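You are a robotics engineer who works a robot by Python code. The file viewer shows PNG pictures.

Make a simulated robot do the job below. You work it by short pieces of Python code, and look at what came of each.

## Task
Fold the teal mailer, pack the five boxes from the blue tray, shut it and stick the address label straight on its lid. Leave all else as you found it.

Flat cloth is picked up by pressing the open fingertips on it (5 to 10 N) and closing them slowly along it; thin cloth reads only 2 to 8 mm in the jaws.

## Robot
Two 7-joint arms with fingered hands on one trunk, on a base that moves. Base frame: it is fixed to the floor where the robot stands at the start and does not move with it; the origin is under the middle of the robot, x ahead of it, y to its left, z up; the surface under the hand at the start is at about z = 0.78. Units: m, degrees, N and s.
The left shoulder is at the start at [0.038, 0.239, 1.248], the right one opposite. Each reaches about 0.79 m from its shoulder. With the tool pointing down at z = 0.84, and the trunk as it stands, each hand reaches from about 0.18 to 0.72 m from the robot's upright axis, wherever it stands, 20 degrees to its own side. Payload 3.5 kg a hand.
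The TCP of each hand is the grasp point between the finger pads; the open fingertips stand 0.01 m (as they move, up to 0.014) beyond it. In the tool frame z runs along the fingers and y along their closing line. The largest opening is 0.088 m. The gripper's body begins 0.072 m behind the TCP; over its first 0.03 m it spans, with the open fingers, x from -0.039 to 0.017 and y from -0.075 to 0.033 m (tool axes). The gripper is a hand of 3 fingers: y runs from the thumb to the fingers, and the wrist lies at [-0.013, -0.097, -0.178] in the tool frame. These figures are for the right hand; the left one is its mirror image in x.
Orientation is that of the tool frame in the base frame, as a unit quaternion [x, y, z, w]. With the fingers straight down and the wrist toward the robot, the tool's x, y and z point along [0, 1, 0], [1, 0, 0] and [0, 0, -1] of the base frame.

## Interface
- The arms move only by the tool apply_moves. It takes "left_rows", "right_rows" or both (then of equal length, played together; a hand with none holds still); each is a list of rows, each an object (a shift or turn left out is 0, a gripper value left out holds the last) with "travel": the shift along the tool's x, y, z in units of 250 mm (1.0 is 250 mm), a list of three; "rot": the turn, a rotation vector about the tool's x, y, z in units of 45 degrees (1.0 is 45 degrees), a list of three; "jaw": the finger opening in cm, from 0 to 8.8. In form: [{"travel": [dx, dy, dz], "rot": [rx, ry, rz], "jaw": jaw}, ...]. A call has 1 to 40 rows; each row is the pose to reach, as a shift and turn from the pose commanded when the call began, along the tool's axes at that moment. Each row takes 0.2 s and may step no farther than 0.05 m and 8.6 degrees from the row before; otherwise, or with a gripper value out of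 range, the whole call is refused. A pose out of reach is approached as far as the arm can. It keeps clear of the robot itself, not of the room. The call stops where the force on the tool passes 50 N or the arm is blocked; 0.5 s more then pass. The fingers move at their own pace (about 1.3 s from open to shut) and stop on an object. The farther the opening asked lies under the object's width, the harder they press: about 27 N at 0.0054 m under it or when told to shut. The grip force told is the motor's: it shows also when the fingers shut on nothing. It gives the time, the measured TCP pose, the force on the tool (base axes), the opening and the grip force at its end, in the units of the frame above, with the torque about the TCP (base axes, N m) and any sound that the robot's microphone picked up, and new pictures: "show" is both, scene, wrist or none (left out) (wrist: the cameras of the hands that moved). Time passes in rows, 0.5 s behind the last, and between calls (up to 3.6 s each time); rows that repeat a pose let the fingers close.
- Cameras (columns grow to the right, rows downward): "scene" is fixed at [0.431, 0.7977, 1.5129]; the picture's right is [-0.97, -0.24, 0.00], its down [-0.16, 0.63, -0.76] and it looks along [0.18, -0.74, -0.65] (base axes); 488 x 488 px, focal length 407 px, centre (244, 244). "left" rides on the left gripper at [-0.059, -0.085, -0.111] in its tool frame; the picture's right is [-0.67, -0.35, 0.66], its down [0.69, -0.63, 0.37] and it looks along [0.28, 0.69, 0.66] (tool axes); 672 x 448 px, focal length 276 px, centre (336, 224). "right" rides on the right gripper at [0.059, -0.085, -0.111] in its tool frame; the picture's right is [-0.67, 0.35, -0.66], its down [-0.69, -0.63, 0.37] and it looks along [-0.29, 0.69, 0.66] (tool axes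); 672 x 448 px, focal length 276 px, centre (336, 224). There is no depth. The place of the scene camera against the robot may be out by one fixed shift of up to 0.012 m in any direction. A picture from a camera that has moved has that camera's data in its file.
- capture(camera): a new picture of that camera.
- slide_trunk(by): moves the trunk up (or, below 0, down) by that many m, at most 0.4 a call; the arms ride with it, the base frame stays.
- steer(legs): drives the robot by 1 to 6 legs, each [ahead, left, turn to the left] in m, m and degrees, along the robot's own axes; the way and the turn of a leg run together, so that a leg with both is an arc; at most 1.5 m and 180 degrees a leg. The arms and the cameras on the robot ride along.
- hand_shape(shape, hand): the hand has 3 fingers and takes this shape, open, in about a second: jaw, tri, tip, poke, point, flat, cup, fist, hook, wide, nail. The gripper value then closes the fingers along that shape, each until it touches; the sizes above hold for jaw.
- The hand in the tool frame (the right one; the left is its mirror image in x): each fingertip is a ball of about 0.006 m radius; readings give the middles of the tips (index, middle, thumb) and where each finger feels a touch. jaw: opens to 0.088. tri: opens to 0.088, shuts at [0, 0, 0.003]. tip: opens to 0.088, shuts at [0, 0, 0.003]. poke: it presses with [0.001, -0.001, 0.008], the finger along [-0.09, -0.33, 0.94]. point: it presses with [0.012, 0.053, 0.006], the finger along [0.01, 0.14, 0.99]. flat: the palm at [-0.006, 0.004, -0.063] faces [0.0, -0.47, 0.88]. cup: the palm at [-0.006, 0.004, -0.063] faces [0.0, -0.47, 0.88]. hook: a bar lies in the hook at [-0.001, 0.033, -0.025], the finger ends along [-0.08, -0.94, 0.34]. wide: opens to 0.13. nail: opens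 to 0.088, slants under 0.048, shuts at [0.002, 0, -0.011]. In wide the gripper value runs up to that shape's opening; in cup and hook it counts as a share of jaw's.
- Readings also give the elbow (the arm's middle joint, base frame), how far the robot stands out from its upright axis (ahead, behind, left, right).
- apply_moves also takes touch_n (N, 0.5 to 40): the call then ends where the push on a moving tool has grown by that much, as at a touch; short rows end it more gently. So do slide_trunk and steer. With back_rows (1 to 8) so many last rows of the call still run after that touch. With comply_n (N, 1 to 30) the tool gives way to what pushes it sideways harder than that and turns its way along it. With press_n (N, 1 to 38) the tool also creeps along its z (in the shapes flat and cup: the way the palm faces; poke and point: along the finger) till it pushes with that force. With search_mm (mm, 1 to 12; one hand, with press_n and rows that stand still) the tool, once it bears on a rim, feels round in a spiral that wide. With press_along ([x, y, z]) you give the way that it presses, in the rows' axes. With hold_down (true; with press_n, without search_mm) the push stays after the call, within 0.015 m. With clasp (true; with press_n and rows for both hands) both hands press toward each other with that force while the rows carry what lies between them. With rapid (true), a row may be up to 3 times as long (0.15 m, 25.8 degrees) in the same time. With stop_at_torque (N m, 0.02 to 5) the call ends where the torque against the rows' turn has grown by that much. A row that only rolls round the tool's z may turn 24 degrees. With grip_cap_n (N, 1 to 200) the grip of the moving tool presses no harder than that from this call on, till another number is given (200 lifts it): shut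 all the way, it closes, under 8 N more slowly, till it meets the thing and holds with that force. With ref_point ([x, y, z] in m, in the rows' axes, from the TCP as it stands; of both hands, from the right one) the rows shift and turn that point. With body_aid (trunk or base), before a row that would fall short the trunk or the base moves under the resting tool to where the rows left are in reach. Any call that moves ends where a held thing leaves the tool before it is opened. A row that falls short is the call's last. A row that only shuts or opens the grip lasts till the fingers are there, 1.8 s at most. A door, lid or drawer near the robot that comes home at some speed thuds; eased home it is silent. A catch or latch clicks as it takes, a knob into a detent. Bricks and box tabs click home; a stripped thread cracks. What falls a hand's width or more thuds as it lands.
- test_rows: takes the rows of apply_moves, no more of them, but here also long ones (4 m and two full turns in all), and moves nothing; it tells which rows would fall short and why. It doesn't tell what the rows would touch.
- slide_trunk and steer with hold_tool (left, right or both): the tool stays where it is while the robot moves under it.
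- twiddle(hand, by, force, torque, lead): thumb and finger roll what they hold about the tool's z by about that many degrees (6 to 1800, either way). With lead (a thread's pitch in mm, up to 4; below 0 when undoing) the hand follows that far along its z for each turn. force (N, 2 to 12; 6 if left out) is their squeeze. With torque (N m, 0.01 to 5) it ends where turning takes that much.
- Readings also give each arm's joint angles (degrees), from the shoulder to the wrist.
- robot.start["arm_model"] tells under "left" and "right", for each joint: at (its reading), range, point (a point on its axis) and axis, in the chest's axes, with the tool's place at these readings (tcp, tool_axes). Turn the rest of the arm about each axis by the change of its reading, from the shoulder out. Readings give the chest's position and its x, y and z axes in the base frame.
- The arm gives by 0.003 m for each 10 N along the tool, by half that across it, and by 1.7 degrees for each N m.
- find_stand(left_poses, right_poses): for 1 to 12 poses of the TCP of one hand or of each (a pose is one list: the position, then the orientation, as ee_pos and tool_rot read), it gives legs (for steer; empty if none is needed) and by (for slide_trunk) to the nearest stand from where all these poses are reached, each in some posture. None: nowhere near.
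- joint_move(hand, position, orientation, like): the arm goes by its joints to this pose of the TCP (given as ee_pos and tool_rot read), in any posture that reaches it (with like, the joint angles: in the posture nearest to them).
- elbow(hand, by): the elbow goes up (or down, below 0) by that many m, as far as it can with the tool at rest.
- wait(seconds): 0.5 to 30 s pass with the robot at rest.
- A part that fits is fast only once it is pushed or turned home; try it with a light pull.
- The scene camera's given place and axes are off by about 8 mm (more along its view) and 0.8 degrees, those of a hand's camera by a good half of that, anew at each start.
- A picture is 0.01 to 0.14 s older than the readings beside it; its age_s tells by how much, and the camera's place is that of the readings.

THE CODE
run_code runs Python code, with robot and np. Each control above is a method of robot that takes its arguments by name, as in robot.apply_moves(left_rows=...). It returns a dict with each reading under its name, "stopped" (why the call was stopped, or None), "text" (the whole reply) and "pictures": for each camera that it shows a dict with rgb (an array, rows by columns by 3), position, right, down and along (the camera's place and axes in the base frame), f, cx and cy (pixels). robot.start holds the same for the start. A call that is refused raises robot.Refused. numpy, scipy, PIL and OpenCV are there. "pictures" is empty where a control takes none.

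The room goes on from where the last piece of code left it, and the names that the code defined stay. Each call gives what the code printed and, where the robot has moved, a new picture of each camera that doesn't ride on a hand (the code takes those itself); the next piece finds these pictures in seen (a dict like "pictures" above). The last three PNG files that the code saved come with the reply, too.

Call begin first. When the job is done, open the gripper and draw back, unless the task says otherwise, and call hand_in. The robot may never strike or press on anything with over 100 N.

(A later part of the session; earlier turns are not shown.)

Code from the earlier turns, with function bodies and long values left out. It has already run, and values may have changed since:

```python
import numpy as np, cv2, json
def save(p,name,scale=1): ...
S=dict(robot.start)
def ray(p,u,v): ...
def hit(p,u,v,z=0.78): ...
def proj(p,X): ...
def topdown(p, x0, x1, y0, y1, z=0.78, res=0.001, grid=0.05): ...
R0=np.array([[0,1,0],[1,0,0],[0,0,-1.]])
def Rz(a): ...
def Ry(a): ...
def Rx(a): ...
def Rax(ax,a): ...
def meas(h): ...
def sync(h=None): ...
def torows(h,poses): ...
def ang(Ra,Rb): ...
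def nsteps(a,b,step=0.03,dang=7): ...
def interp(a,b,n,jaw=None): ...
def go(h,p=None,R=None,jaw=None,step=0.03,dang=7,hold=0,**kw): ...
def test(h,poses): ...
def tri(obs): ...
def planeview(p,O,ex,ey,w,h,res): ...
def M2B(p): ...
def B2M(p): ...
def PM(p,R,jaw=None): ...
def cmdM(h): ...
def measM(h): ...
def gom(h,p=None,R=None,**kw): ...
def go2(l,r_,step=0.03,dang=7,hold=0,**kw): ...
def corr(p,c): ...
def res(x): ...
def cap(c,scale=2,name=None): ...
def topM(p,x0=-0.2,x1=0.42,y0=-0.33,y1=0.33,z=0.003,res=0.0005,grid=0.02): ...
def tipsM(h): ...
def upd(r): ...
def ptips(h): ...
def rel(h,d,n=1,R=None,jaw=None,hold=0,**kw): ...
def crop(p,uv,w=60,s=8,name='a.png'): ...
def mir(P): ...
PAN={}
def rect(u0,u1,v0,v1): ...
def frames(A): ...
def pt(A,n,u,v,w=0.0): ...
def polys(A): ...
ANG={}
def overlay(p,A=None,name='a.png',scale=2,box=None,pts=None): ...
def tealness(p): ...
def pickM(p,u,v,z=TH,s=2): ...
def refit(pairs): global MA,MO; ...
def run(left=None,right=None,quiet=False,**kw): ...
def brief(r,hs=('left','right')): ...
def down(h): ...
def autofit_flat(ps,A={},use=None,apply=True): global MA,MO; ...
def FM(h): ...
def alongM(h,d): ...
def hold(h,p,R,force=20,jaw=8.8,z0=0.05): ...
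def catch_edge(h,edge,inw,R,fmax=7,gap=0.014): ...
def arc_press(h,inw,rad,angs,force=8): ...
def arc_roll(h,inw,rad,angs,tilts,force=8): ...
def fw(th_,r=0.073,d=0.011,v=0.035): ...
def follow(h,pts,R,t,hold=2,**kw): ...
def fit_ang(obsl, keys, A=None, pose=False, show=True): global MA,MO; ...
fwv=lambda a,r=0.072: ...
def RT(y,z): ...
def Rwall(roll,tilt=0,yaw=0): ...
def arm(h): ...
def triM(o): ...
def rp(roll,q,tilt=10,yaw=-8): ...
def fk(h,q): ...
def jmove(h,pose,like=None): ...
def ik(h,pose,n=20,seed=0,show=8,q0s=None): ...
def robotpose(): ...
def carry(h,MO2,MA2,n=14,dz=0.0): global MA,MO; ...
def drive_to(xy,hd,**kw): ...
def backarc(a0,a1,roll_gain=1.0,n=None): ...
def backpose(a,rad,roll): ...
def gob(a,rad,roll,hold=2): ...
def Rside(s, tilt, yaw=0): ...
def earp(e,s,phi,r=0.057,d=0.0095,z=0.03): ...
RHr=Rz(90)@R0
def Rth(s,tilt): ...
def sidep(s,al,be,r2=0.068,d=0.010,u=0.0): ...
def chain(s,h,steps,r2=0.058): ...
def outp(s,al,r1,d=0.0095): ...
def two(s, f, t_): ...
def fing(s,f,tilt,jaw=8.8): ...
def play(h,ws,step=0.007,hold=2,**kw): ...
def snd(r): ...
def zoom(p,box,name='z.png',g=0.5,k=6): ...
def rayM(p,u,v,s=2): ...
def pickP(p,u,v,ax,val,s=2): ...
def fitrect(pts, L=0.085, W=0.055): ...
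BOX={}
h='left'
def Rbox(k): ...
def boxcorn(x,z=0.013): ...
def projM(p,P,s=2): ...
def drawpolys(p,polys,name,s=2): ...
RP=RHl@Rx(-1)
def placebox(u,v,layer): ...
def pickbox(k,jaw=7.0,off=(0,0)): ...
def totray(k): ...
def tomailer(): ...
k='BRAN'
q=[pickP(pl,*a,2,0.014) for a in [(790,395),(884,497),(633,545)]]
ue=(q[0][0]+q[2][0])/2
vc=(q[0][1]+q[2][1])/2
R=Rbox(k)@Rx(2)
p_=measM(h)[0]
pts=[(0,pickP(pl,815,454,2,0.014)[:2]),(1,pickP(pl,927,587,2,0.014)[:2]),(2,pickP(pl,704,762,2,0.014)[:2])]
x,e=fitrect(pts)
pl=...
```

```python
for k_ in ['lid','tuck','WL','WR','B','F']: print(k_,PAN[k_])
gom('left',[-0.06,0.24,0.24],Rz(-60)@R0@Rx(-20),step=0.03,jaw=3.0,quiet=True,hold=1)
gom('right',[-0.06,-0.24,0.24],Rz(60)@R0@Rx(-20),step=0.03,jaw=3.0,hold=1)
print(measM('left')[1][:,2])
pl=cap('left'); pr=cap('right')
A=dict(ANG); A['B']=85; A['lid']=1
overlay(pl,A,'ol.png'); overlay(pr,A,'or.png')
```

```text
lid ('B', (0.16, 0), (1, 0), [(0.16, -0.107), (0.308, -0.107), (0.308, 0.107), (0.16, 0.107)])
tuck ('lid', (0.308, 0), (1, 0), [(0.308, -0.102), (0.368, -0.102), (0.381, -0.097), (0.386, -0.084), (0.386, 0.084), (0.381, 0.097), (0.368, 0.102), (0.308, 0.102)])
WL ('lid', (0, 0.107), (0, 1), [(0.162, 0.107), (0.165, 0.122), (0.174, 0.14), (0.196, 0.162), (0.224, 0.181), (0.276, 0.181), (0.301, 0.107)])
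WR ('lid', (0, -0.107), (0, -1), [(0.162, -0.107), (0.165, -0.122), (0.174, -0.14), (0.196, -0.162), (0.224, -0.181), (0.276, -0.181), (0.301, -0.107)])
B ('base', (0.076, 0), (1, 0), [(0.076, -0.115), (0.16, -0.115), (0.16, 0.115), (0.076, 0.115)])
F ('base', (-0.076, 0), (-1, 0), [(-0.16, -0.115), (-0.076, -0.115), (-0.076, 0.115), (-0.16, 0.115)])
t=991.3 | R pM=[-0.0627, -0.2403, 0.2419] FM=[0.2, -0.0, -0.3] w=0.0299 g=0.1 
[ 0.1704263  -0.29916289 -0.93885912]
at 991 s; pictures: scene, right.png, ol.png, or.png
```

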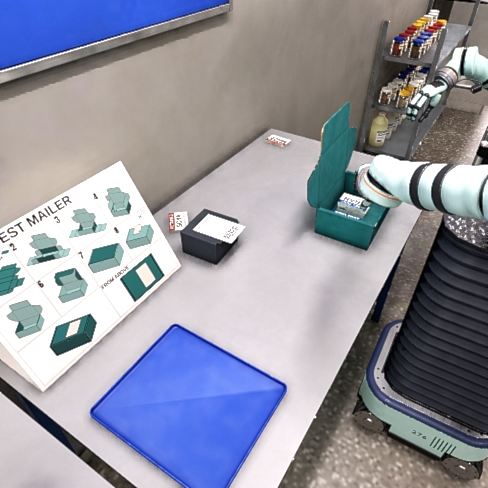

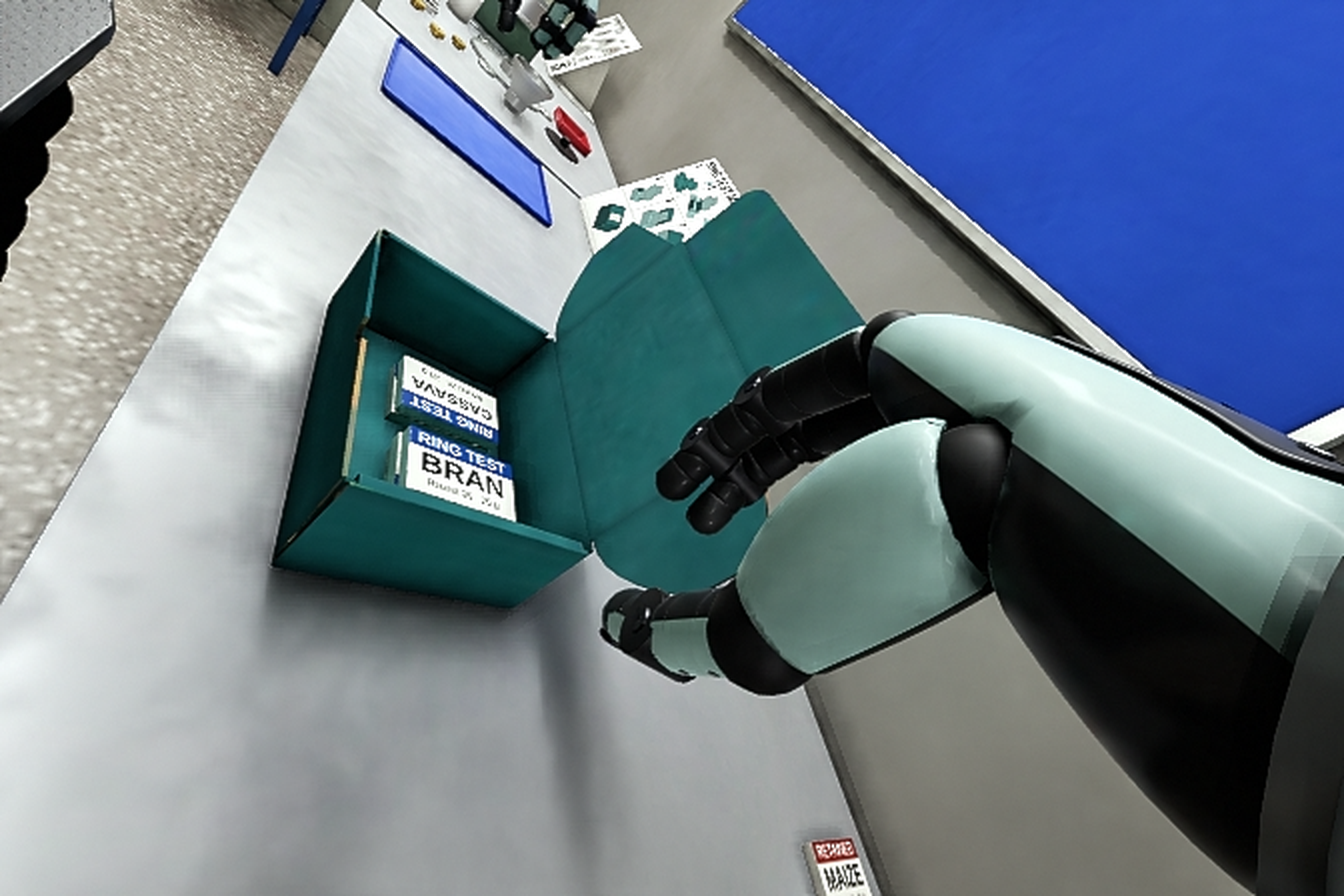

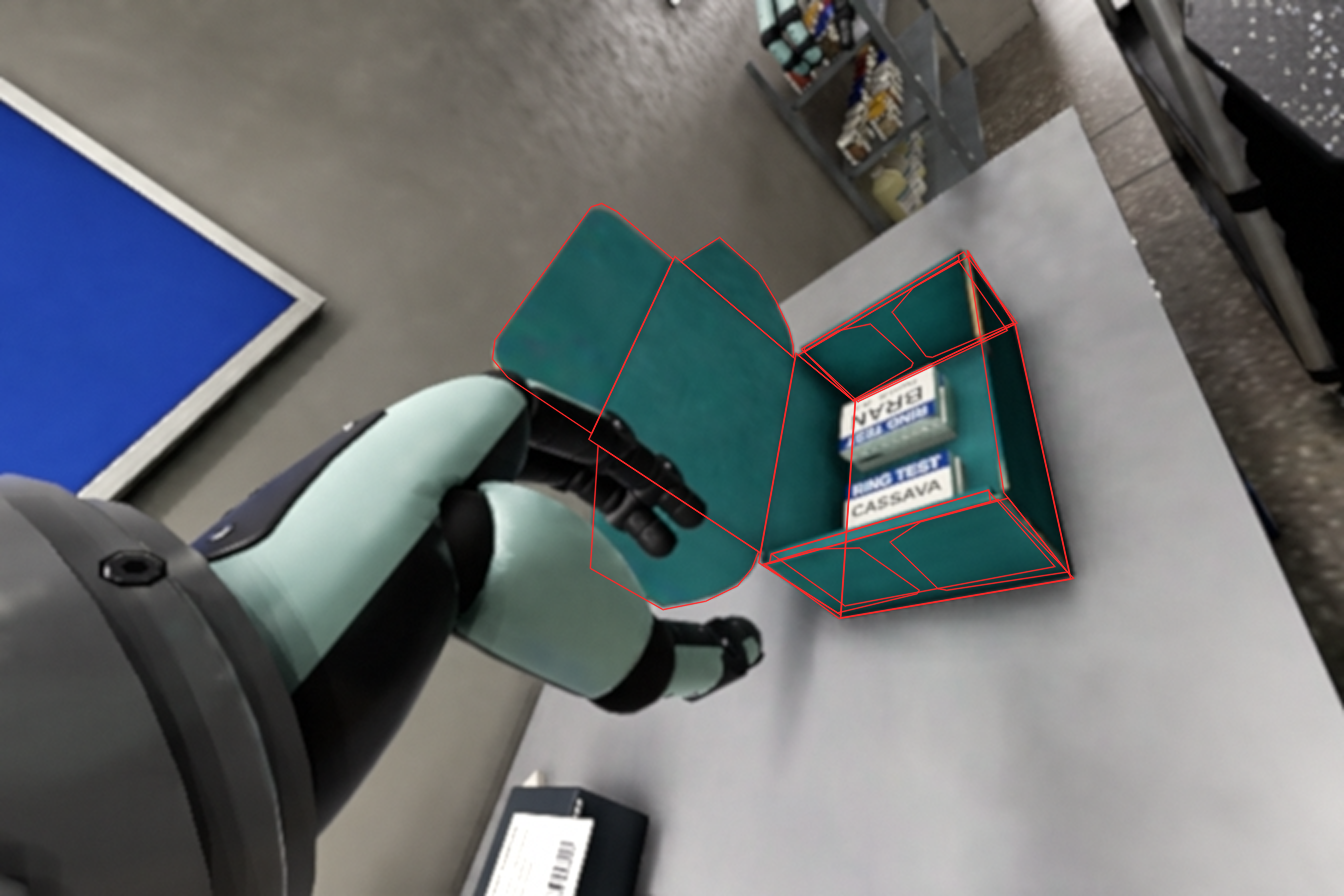

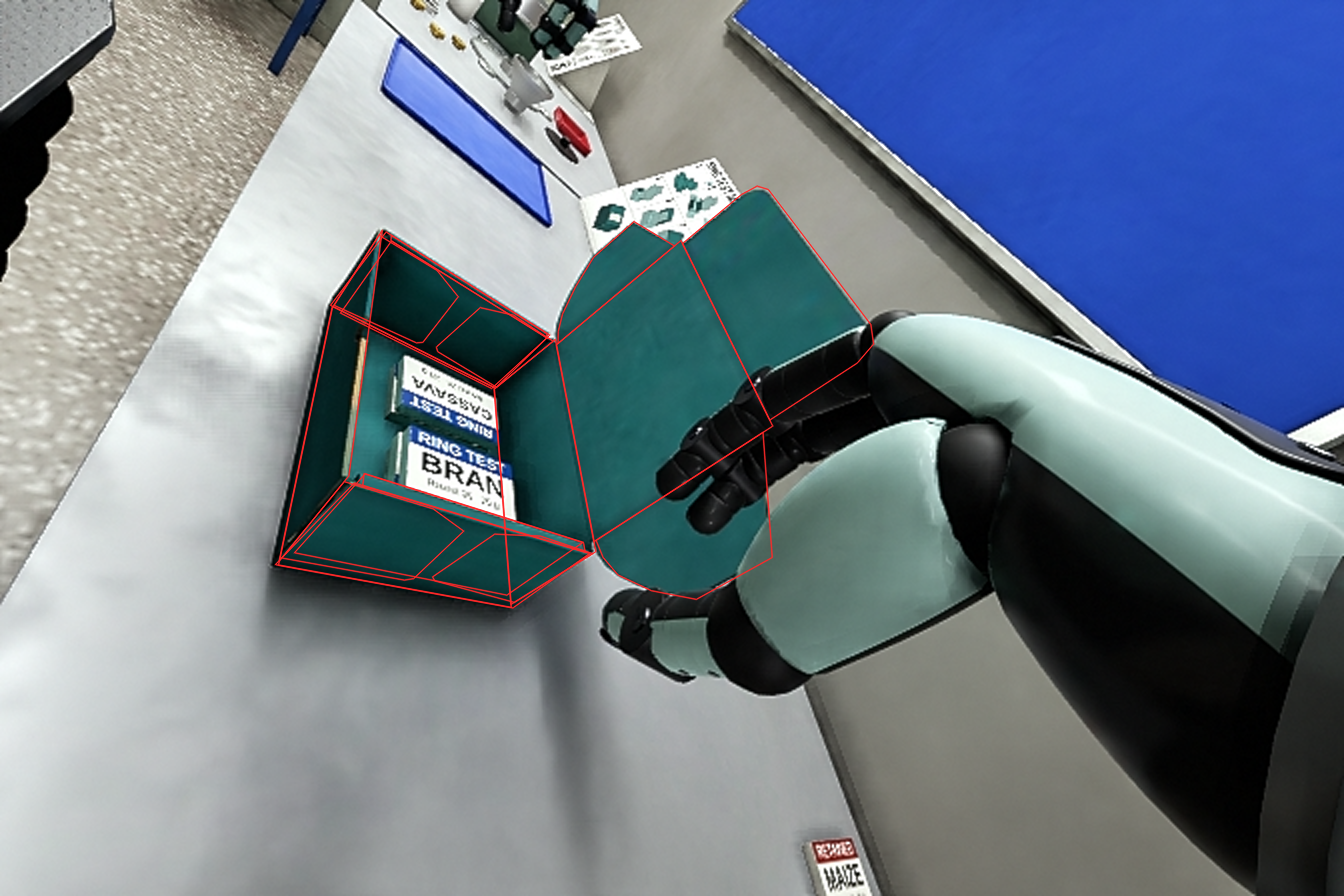

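```python
ANG.update({'B':85,'lid':1})
print(pt(ANG,'lid',0.16,0,0),pt(ANG,'lid',0.16,0,0.003),pt(ANG,'lid',0.308,0,0.0015),pt(ANG,'tuck',0.386,0,0.0015))
def tuckp(th,r=0.058,v=0.02,lid=None,w=0.0015):
    A=dict(ANG); A['tuck']=th
    if lid is not None: A['lid']=lid
    return np.array(pt(A,'tuck',0.308+r,v,w))
def Rp(p,yaw=0): return Rz(yaw)@R0@Rx(-p)
for t in (0,30,60,90,110): print(t,np.round(tuckp(t),4))
drive_to(M2B([-0.52,-0.08,0])[:2],-18.2)
print(S['left_joint angles'])
rows=[PM(tuckp(0)-0.06*Rp(12)[:,2],Rp(12),None),PM(tuckp(0),Rp(12),None),PM(tuckp(40),Rp(36),None),PM(tuckp(75),Rp(58),None),PM(tuckp(110),Rp(82),None)]
t_=test('left',rows)
t_=test('right',[PM([-0.04,-0.113,0.13],RHr,None),PM([-0.04,-0.113,0.015],RHr,None)])
```

```text
[0.08332108 0.         0.08668035] [0.08032839 0.         0.08688962] [0.09214869 0.         0.23442447] [0.0975897  0.         0.31223446]
0 [0.0962 0.02   0.2923]
30 [0.0669 0.02   0.2858]
60 [0.0447 0.02   0.2655]
90 [0.0357 0.02   0.2369]
110 [0.0383 0.02   0.2169]
t=992.8 | L pM=[-0.1755, 0.1891, 0.2362] FM=[0.1, -0.2, 0.6] w=0.0304 g=0.1 | R pM=[-0.1785, -0.2902, 0.2397] FM=[0.7, 0.0, -1.0] w=0.0299 g=0.1 
[-0.1929, -0.1522, -17.3] [-0.522 -0.081  0.   ]
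[89.2, 117.8, -102.1, 135.3, 163.2, -29.5, -69.5]
every row is in reach
left fingertips at the last pose, as now bent (base frame): [[0.371, -0.236, 1.022], [0.375, -0.222, 1.022], [0.367, -0.229, 0.979]]
every row is in reach
right fingertips at the last pose, as now bent (base frame): [[0.254, -0.309, 0.796], [0.267, -0.314, 0.796], [0.246, -0.351, 0.796]]
at 993 s; pictures: scene
```

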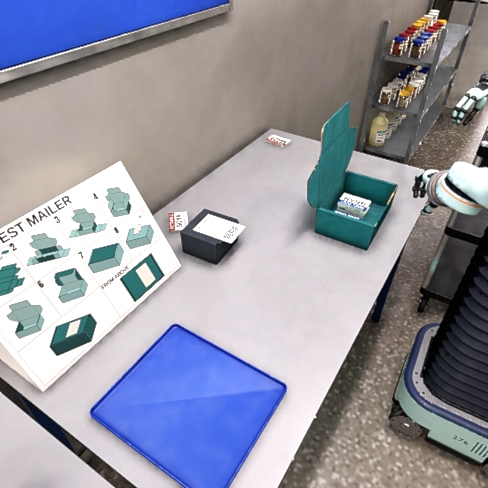

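```python
def holdwall(h,s,u=-0.04,F=12):
    R=Rth(s,0)
    gom(h,[u,s*0.113,0.125],R,jaw=2.4,step=0.03,hold=1,quiet=True)
    r=gom(h,[u,s*0.113,0.026],R,jaw=2.4,step=0.012,hold=1); 
    r=gom(h,[u,s*0.113,0.010],R,jaw=2.4,step=0.002,touch_n=4)
    z=measM(h)[0][2]
    r=gom(h,[u,s*0.113,z-F*0.00033],R,jaw=2.4,step=0.002,hold=1)
    r=gom(h,[u,s*0.113,z-F*0.00033],R,jaw=0.3,hold=5,grip_cap_n=15); ptips(h)
holdwall('right',-1)
gom('left',[-0.06,0.10,0.37],Rp(12,-20),jaw=3.5,step=0.03,quiet=True)
P=tuckp(0); R=Rp(10)
gom('left',P-0.055*R[:,2],R,jaw=3.5,step=0.02,hold=1); print(S['left_joint angles'])
pl=cap('left'); overlay(pl,ANG,'ol.png'); pr=cap('right'); overlay(pr,ANG,'or.png')
```

```text
t=997.6 | R pM=[-0.0412, -0.1136, 0.0266] FM=[-0.6, -0.5, -0.3] w=0.0237 g=0.1 
t=1000.1 STOP: stopped in row 9 (right hand): the force on the tool changed by as much as was asked; the commanded pose now lies on the row's line, as far along as t | R pM=[-0.0406, -0.1122, 0.0143] FM=[0.8, -0.1, 1.2] w=0.0237 g=0.0 
t=1001.0 | R pM=[-0.041, -0.1131, 0.0135] FM=[-1.5, 3.0, 7.4] w=0.0237 g=0.0 
t=1003.2 | R pM=[-0.0403, -0.1149, 0.0146] FM=[-1.7, 0.8, 8.6] w=0.0074 g=15.3 
right tips [[-0.0462, -0.1088, 0.0128], [-0.0308, -0.1072, 0.0125], [-0.0409, -0.1249, 0.0131]] touch [[-0.0463, -0.112, 0.0129], [-0.0315, -0.112, 0.0126], [-0.0403, -0.1202, 0.0128]]
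t=1008.1 | L pM=[0.0847, 0.0183, 0.3506] FM=[0.9, 0.3, 0.2] w=0.0350 g=0.2 
[104.9, 51.9, -78.2, 93.9, 86.7, -84.8, 95.1]
at 1008 s; pictures: scene, ol.png, right.png, or.png
```

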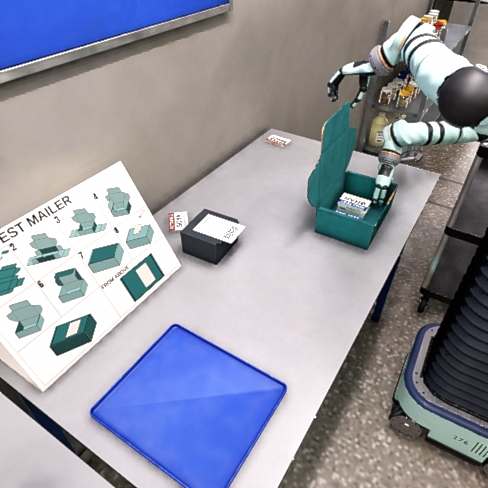

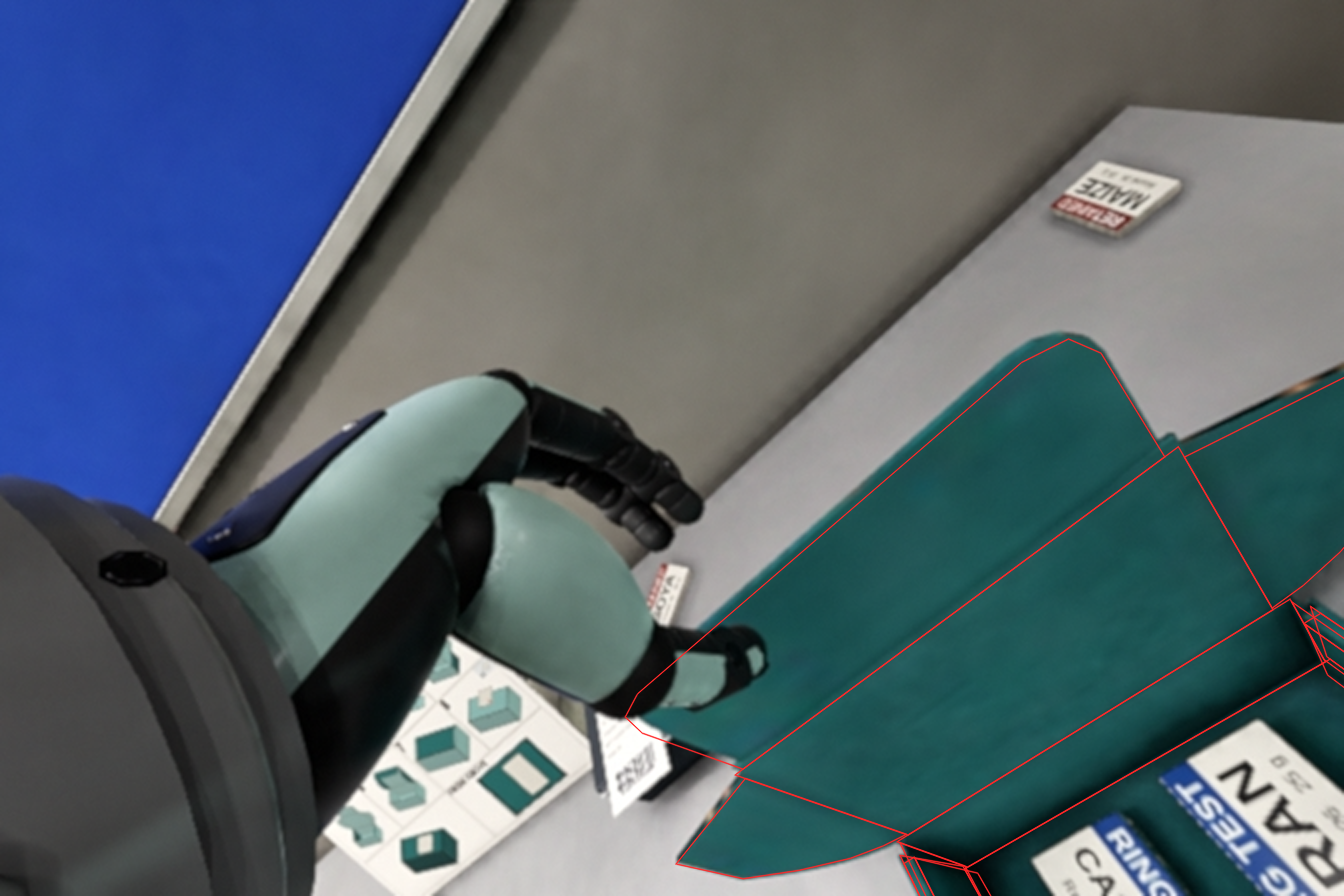

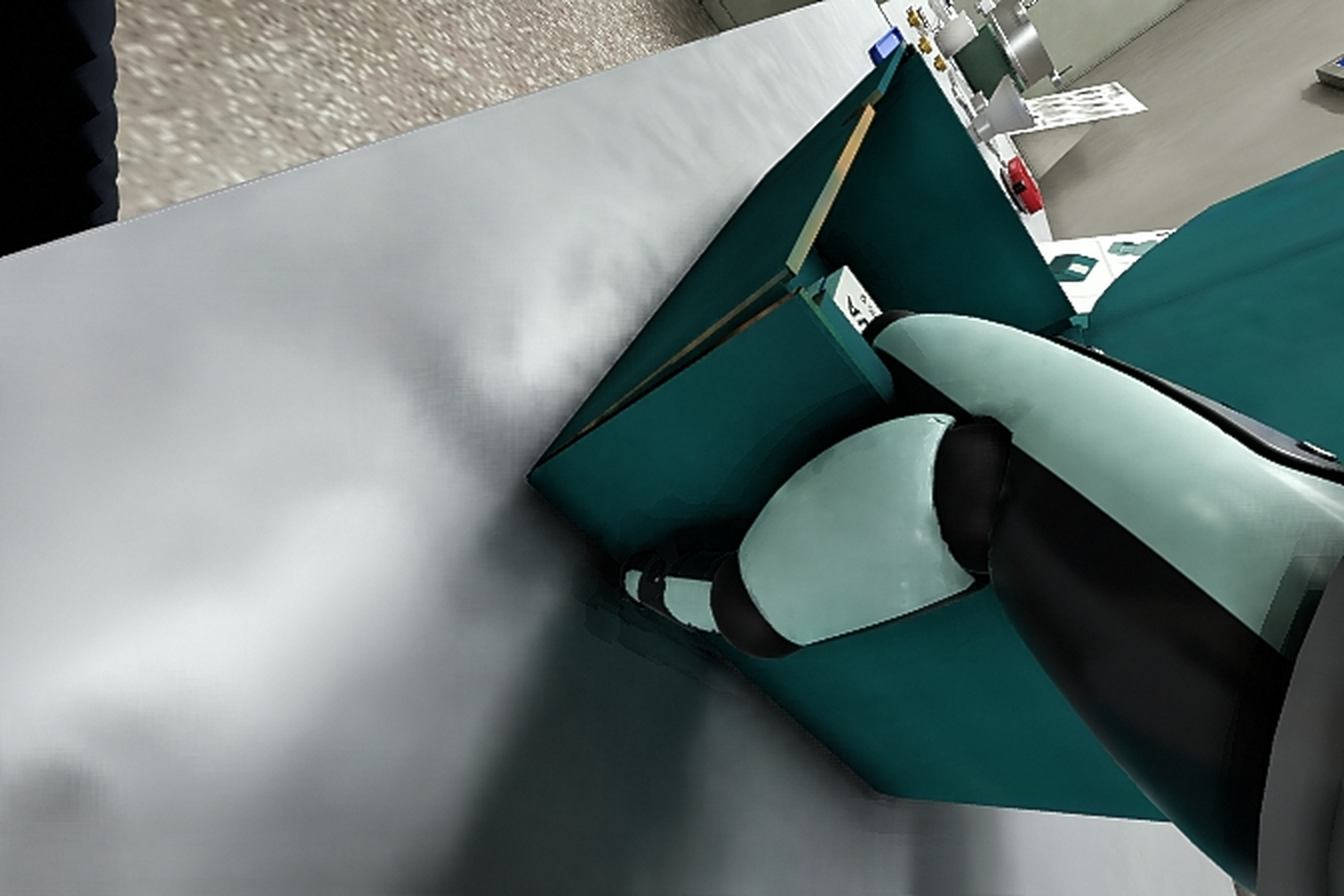

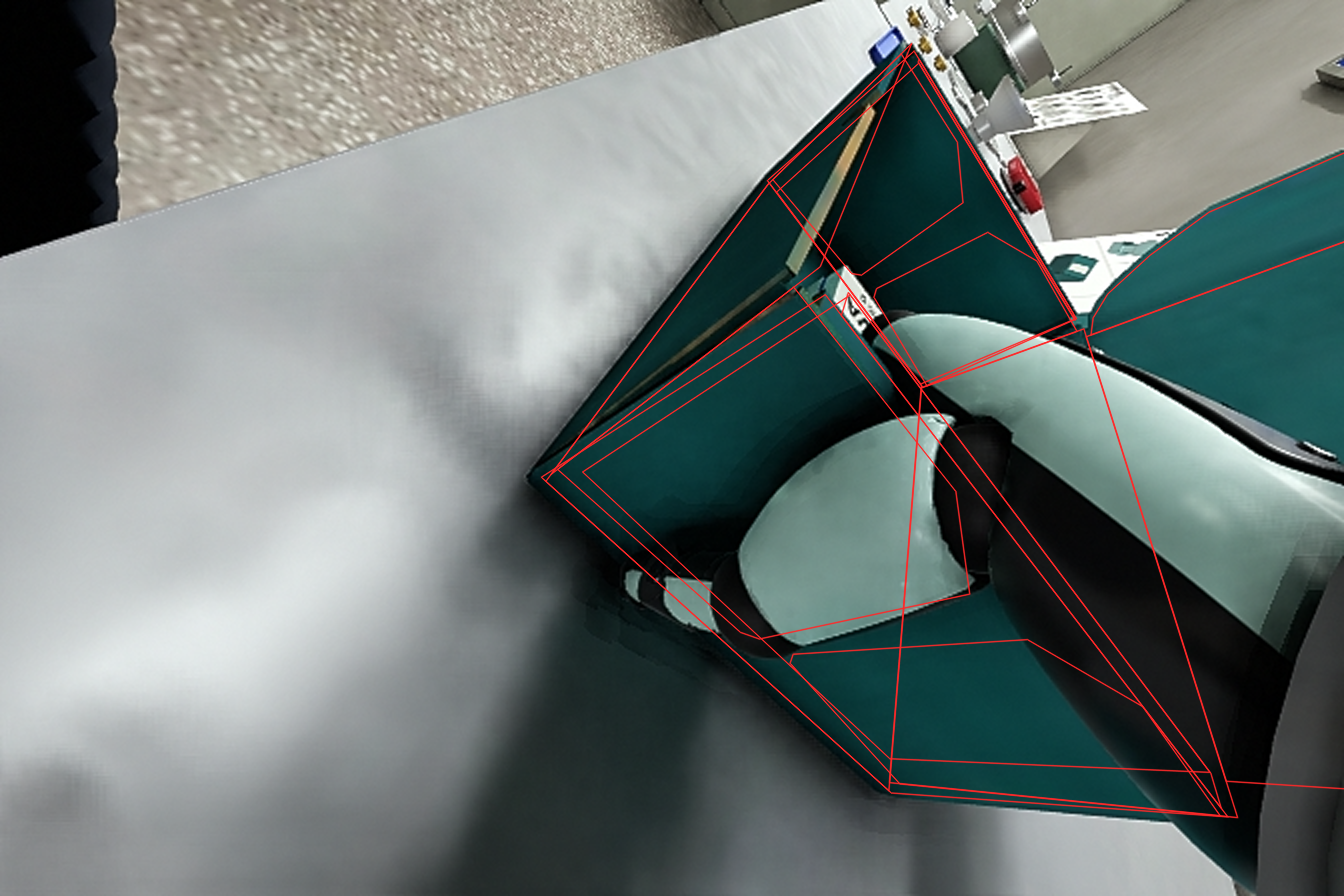

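```python
print(pickP(pl,1168,436,0,0.091),pickP(pl,1178,449,0,0.091),pickP(pl,900,645,0,0.091),pickP(pl,850,490,0,0.0965))
par,hp,ax,poly=PAN['tuck']
PAN['tuck']=(par,(0.312,0),ax,[(0.312,-0.102),(0.37,-0.102),(0.383,-0.097),(0.388,-0.084),(0.388,0.084),(0.383,0.097),(0.37,0.102),(0.312,0.102)])
par,hp,ax,poly=PAN['lid']; PAN['lid']=(par,hp,ax,[(0.16,-0.107),(0.312,-0.107),(0.312,0.107),(0.16,0.107)])
def tuckp(th,r=0.056,v=0.02,lid=None,w=0.0015):
    A=dict(ANG); A['tuck']=th
    if lid is not None: A['lid']=lid
    return np.array(pt(A,'tuck',0.312+r,v,w))
h='left'
P=tuckp(0); R=Rp(10)
gom(h,P,R,jaw=3.5,step=0.01,hold=1); ptips(h)
gom(h,P,R,jaw=0,hold=7,grip_cap_n=27); ptips(h)
pl=cap('left')
```

```text
[ 0.091  -0.1043  0.2487] [ 0.091  -0.1052  0.2385] [0.091  0.0084 0.2442] [ 0.0965 -0.0254  0.3223]
t=1010.3 | L pM=[0.093, 0.0196, 0.2954] FM=[0.2, -0.6, 0.5] w=0.0350 g=0.1 
left tips [[0.1169, 0.0144, 0.2963], [0.1156, 0.0283, 0.2965], [0.0705, 0.0188, 0.2882]] touch None
t=1012.4 | L pM=[0.0953, 0.0193, 0.2931] FM=[0.3, 0.0, 0.3] w=0.0000 g=27.4 
left tips [[0.0999, 0.0149, 0.2905], [0.1001, 0.0291, 0.2911], [0.091, 0.0184, 0.2903]] touch [[0.0964, 0.0149, 0.2914], [0.0965, 0.0293, 0.2901], [0.0941, 0.0194, 0.2898]]
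at 1012 s; pictures: scene, left.png
```

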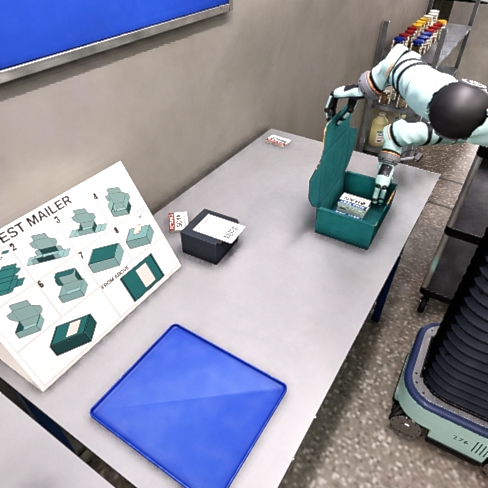

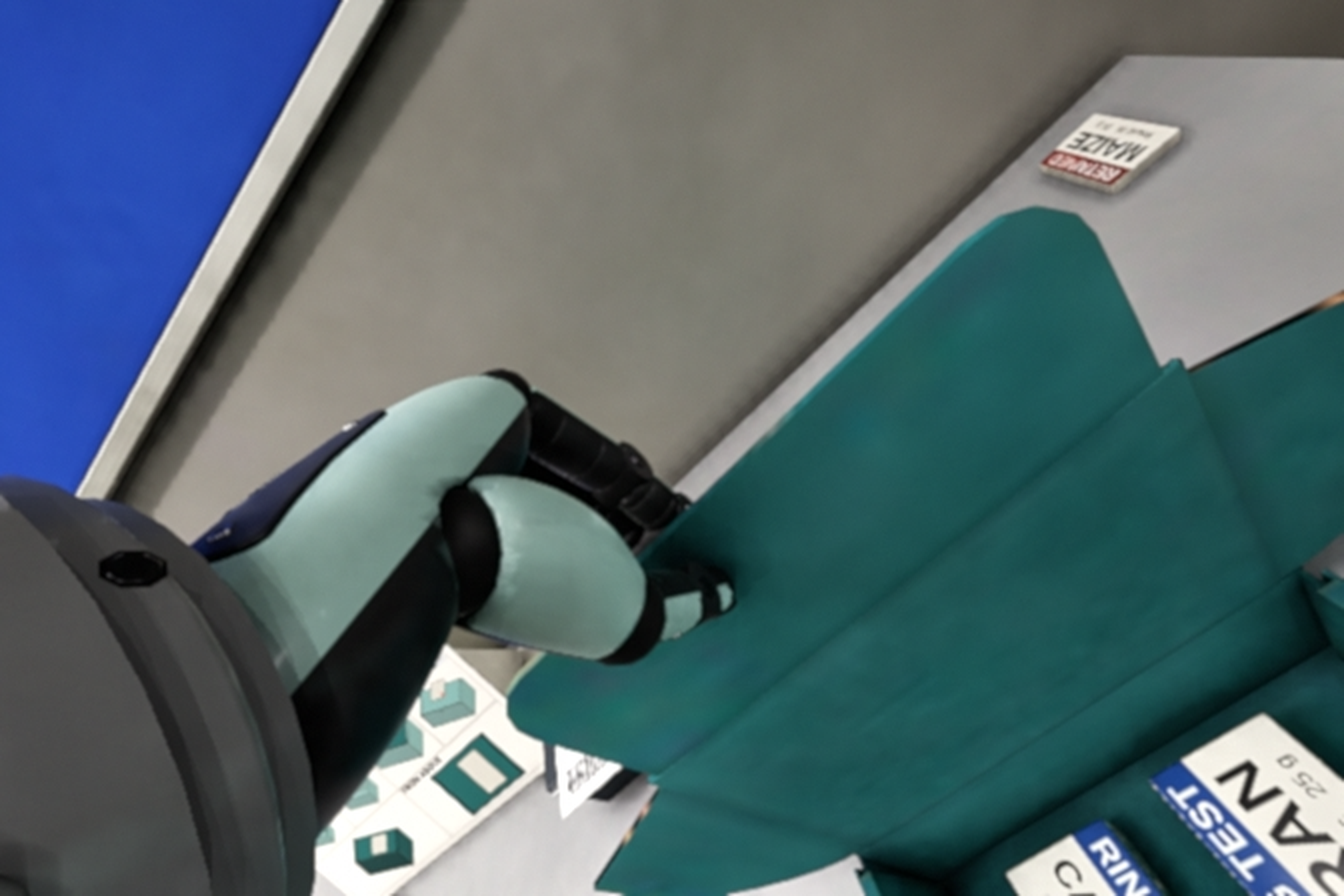

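```python
def tw(th,p,r=0.052,dz=0.0,jaw=0.0,lid=None):
    R=Rp(p); return (tuckp(th,r,v=0.0195,lid=lid)-0.003*R[:,2]+np.array([-0.001,0,dz]),R,jaw,0)
play(h,[tw(15,20,dz=-0.001),tw(30,30,dz=-0.002)]); 
play(h,[tw(45,40,dz=-0.002),tw(60,50,dz=-0.002)]); 
print(S['left_joint angles'],FM('right'))
pl=cap('left'); A=dict(ANG); A['tuck']=60; overlay(pl,A,'ol.png'); ps=cap('scene'); overlay(ps,A,'os.png')
```

```text
l f [0.0713 0.0253 0.2901] th [0.0625 0.0229 0.2886] w 0.0 g 26.6 F [-1.3  4.7 12. ] [[0.0692, 0.0179, 0.2898], [0.069, 0.0319, 0.2891], [0.0654, 0.0228, 0.2882]] []
l f [0.0519 0.023  0.2733] th [0.0444 0.0216 0.2679] w 0.0 g 27.4 F [-1.3  4.7 10.7] [[0.051, 0.0164, 0.2711], [0.0504, 0.0303, 0.271], [0.0466, 0.021, 0.2703]] []
[84.5, 51.8, -87.7, 120.8, 24.6, -105.1, 139.0] [ 3.11570974 -0.33219394  8.97      ]
at 1016 s; pictures: scene, ol.png, scene.png, os.png
```

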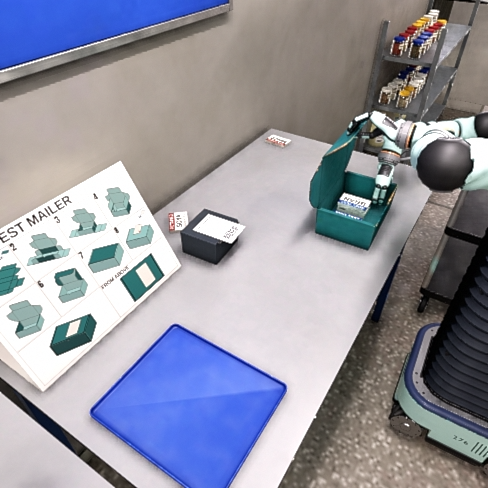

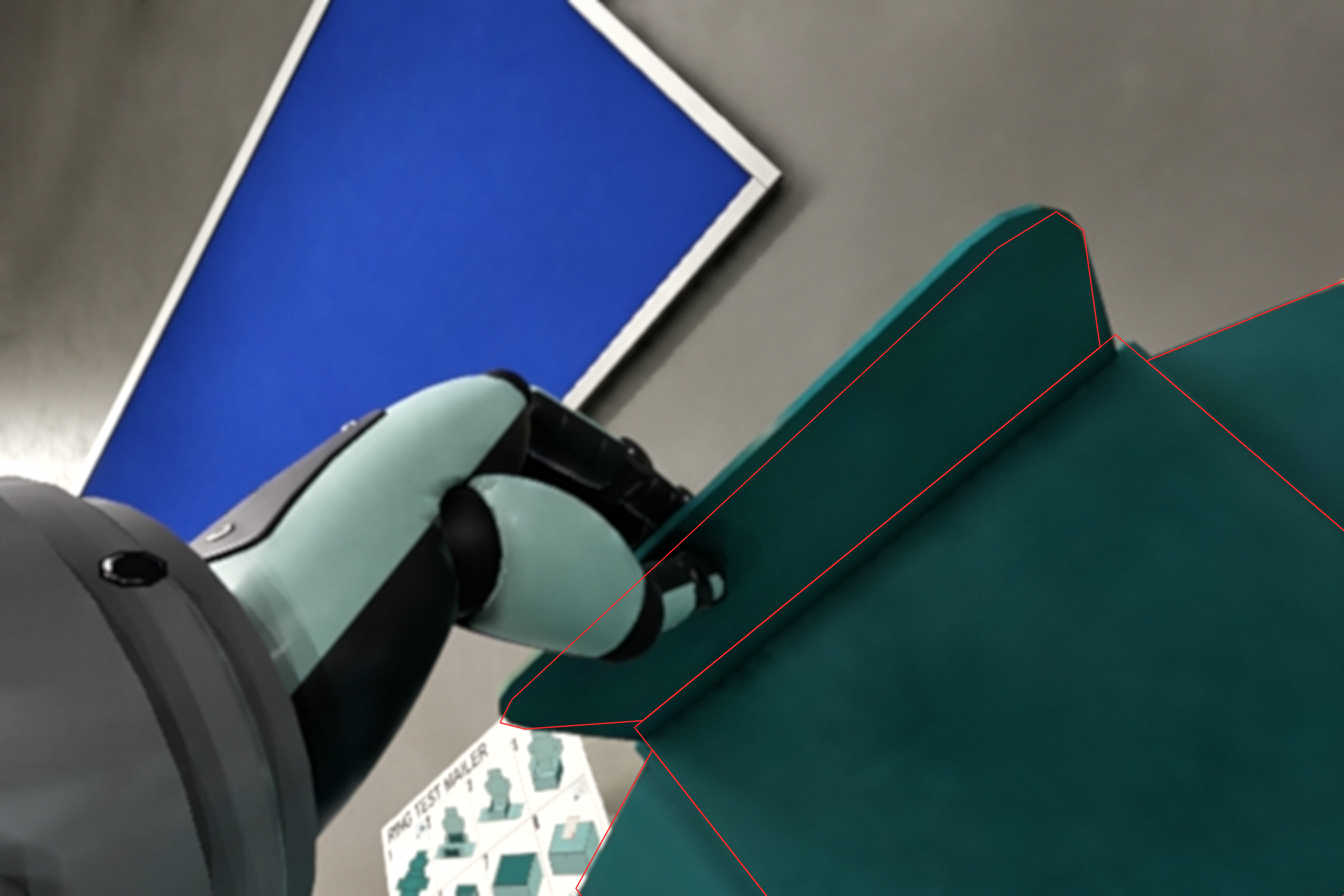

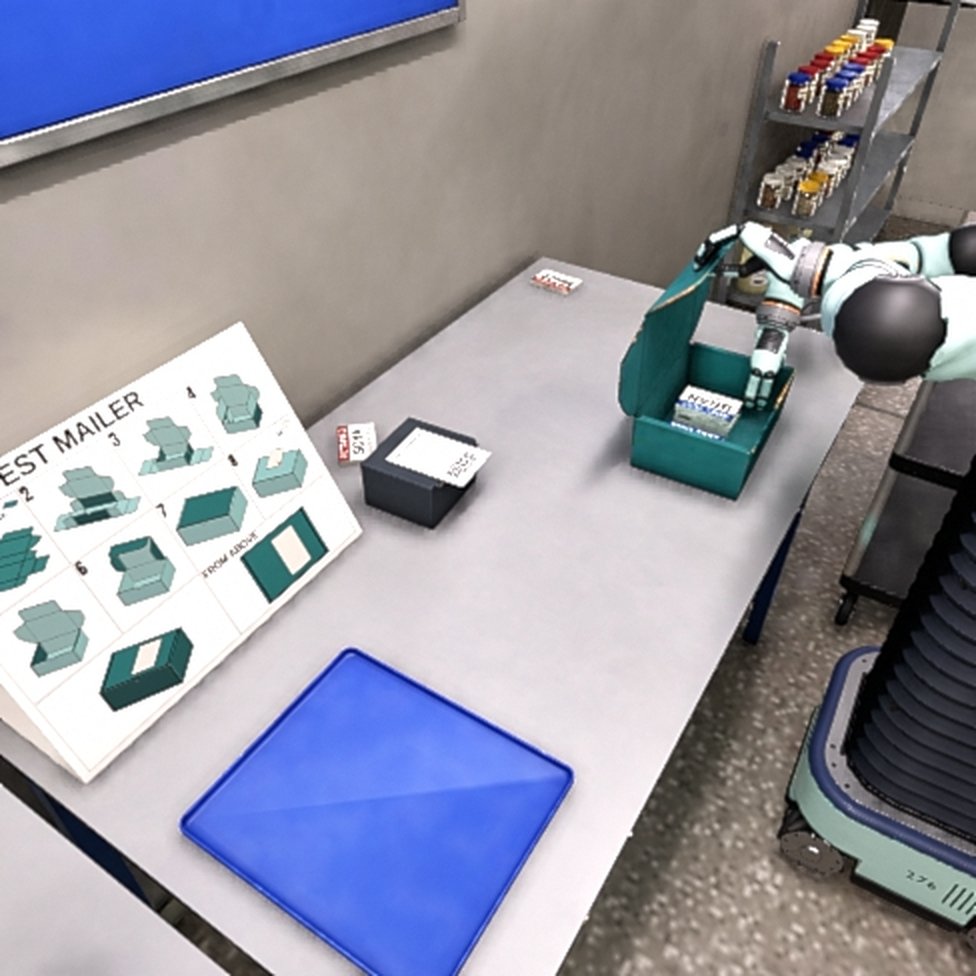

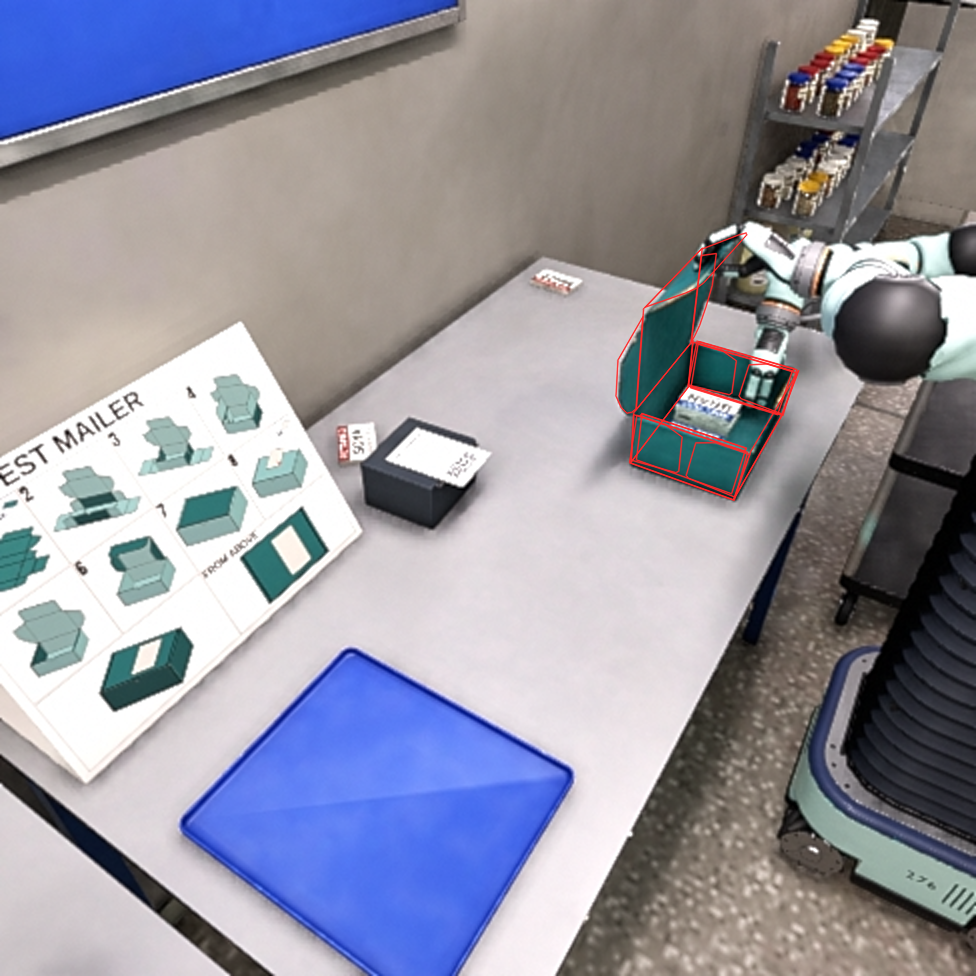

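```python
print([j['range'] for j in robot.start['arm_model']['left']['joints']] if 'joints' in robot.start['arm_model']['left'] else robot.start['arm_model']['left'])
ws=[tw(75,60,dz=-0.002),tw(90,70,dz=-0.002),tw(102,77,dz=-0.001),tw(112,83,dz=-0.001)]
ws=[(w[0]+np.array([0,0.002,0]),)+w[1:] for w in ws]
t_=test(h,[PM(w[0],w[1],None) for w in ws])
if 'every row' in t_['text']:
    play(h,ws[:2]); print(S['left_joint angles'])
    play(h,ws[2:]); print(S['left_joint angles'],FM('right'))
pl=cap('left'); A=dict(ANG); A['tuck']=108; overlay(pl,A,'ol.png'); ps=cap('scene'); overlay(ps,A,'os.png')
```

```text
{'at': [40.51, -9.64, -11.19, 115.47, 54.29, -158.85, 84.99], 'range': [[-66.0, 170.0], [-23.0, 147.0], [-147.0, 147.0], [2.0, 144.0], [-164.0, 164.0], [-164.0, 164.0], [-172.0, 172.0]], 'point': [[0.0378, 0.1748, 0.0009], [0.0507, 0.2408, 0.0053], [0.1032, 0.2198, -0.0651], [0.2456, 0.1602, -0.2116], [0.3032, 0.1279, -0.1421], [0.3754, 0.0819, 0.0325], [0.4107, 0.0818, -0.0097]], 'axis': [[0.0004, -0.9558, -0.2941], [0.7593, -0.1911, 0.6221], [-0.5809, 0.2319, 0.7802], [-0.4351, -0.8986, -0.0569], [-0.3713, 0.2366, -0.8979], [-0.9824, -0.076, -0.1709], [-0.6426, 0.0012, 0.7662]], 'slides': [False, False, False, False, False, False, False], 'tcp': [0.4814, 0.0689, -0.1401], 'tool_axes': [[-0.0001, 1.0, -0.0017], [0.9987, 0.0002, 0.052], [0.052, -0.0017, -0.9986]]}
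every row is in reach
left fingertips at the last pose, as now bent (base frame): [[0.376, -0.234, 1.007], [0.381, -0.221, 1.007], [0.374, -0.229, 0.998]]
l f [0.0424 0.023  0.2461] th [0.0373 0.022  0.2384] w 0.0 g 26.2 F [-0.8 -0.1  6.6] [[0.0428, 0.0155, 0.2437], [0.0437, 0.0289, 0.2436], [0.0376, 0.0207, 0.2409]] []
[74.7, 45.9, -94.2, 113.6, -1.1, -116.2, 151.0]
l f [0.0425 0.0232 0.2305] th [0.0379 0.0213 0.2209] w 0.0 g 27.2 F [-0.9 -1.1  8.1] [[0.0421, 0.0161, 0.2283], [0.0457, 0.0317, 0.2274], [0.0382, 0.0214, 0.2246]] []
[65.9, 40.4, -92.4, 101.4, -19.7, -118.0, 155.6] [2.86121192 1.22550657 9.24      ]
at 1019 s; pictures: scene, ol.png, scene.png, os.png
```

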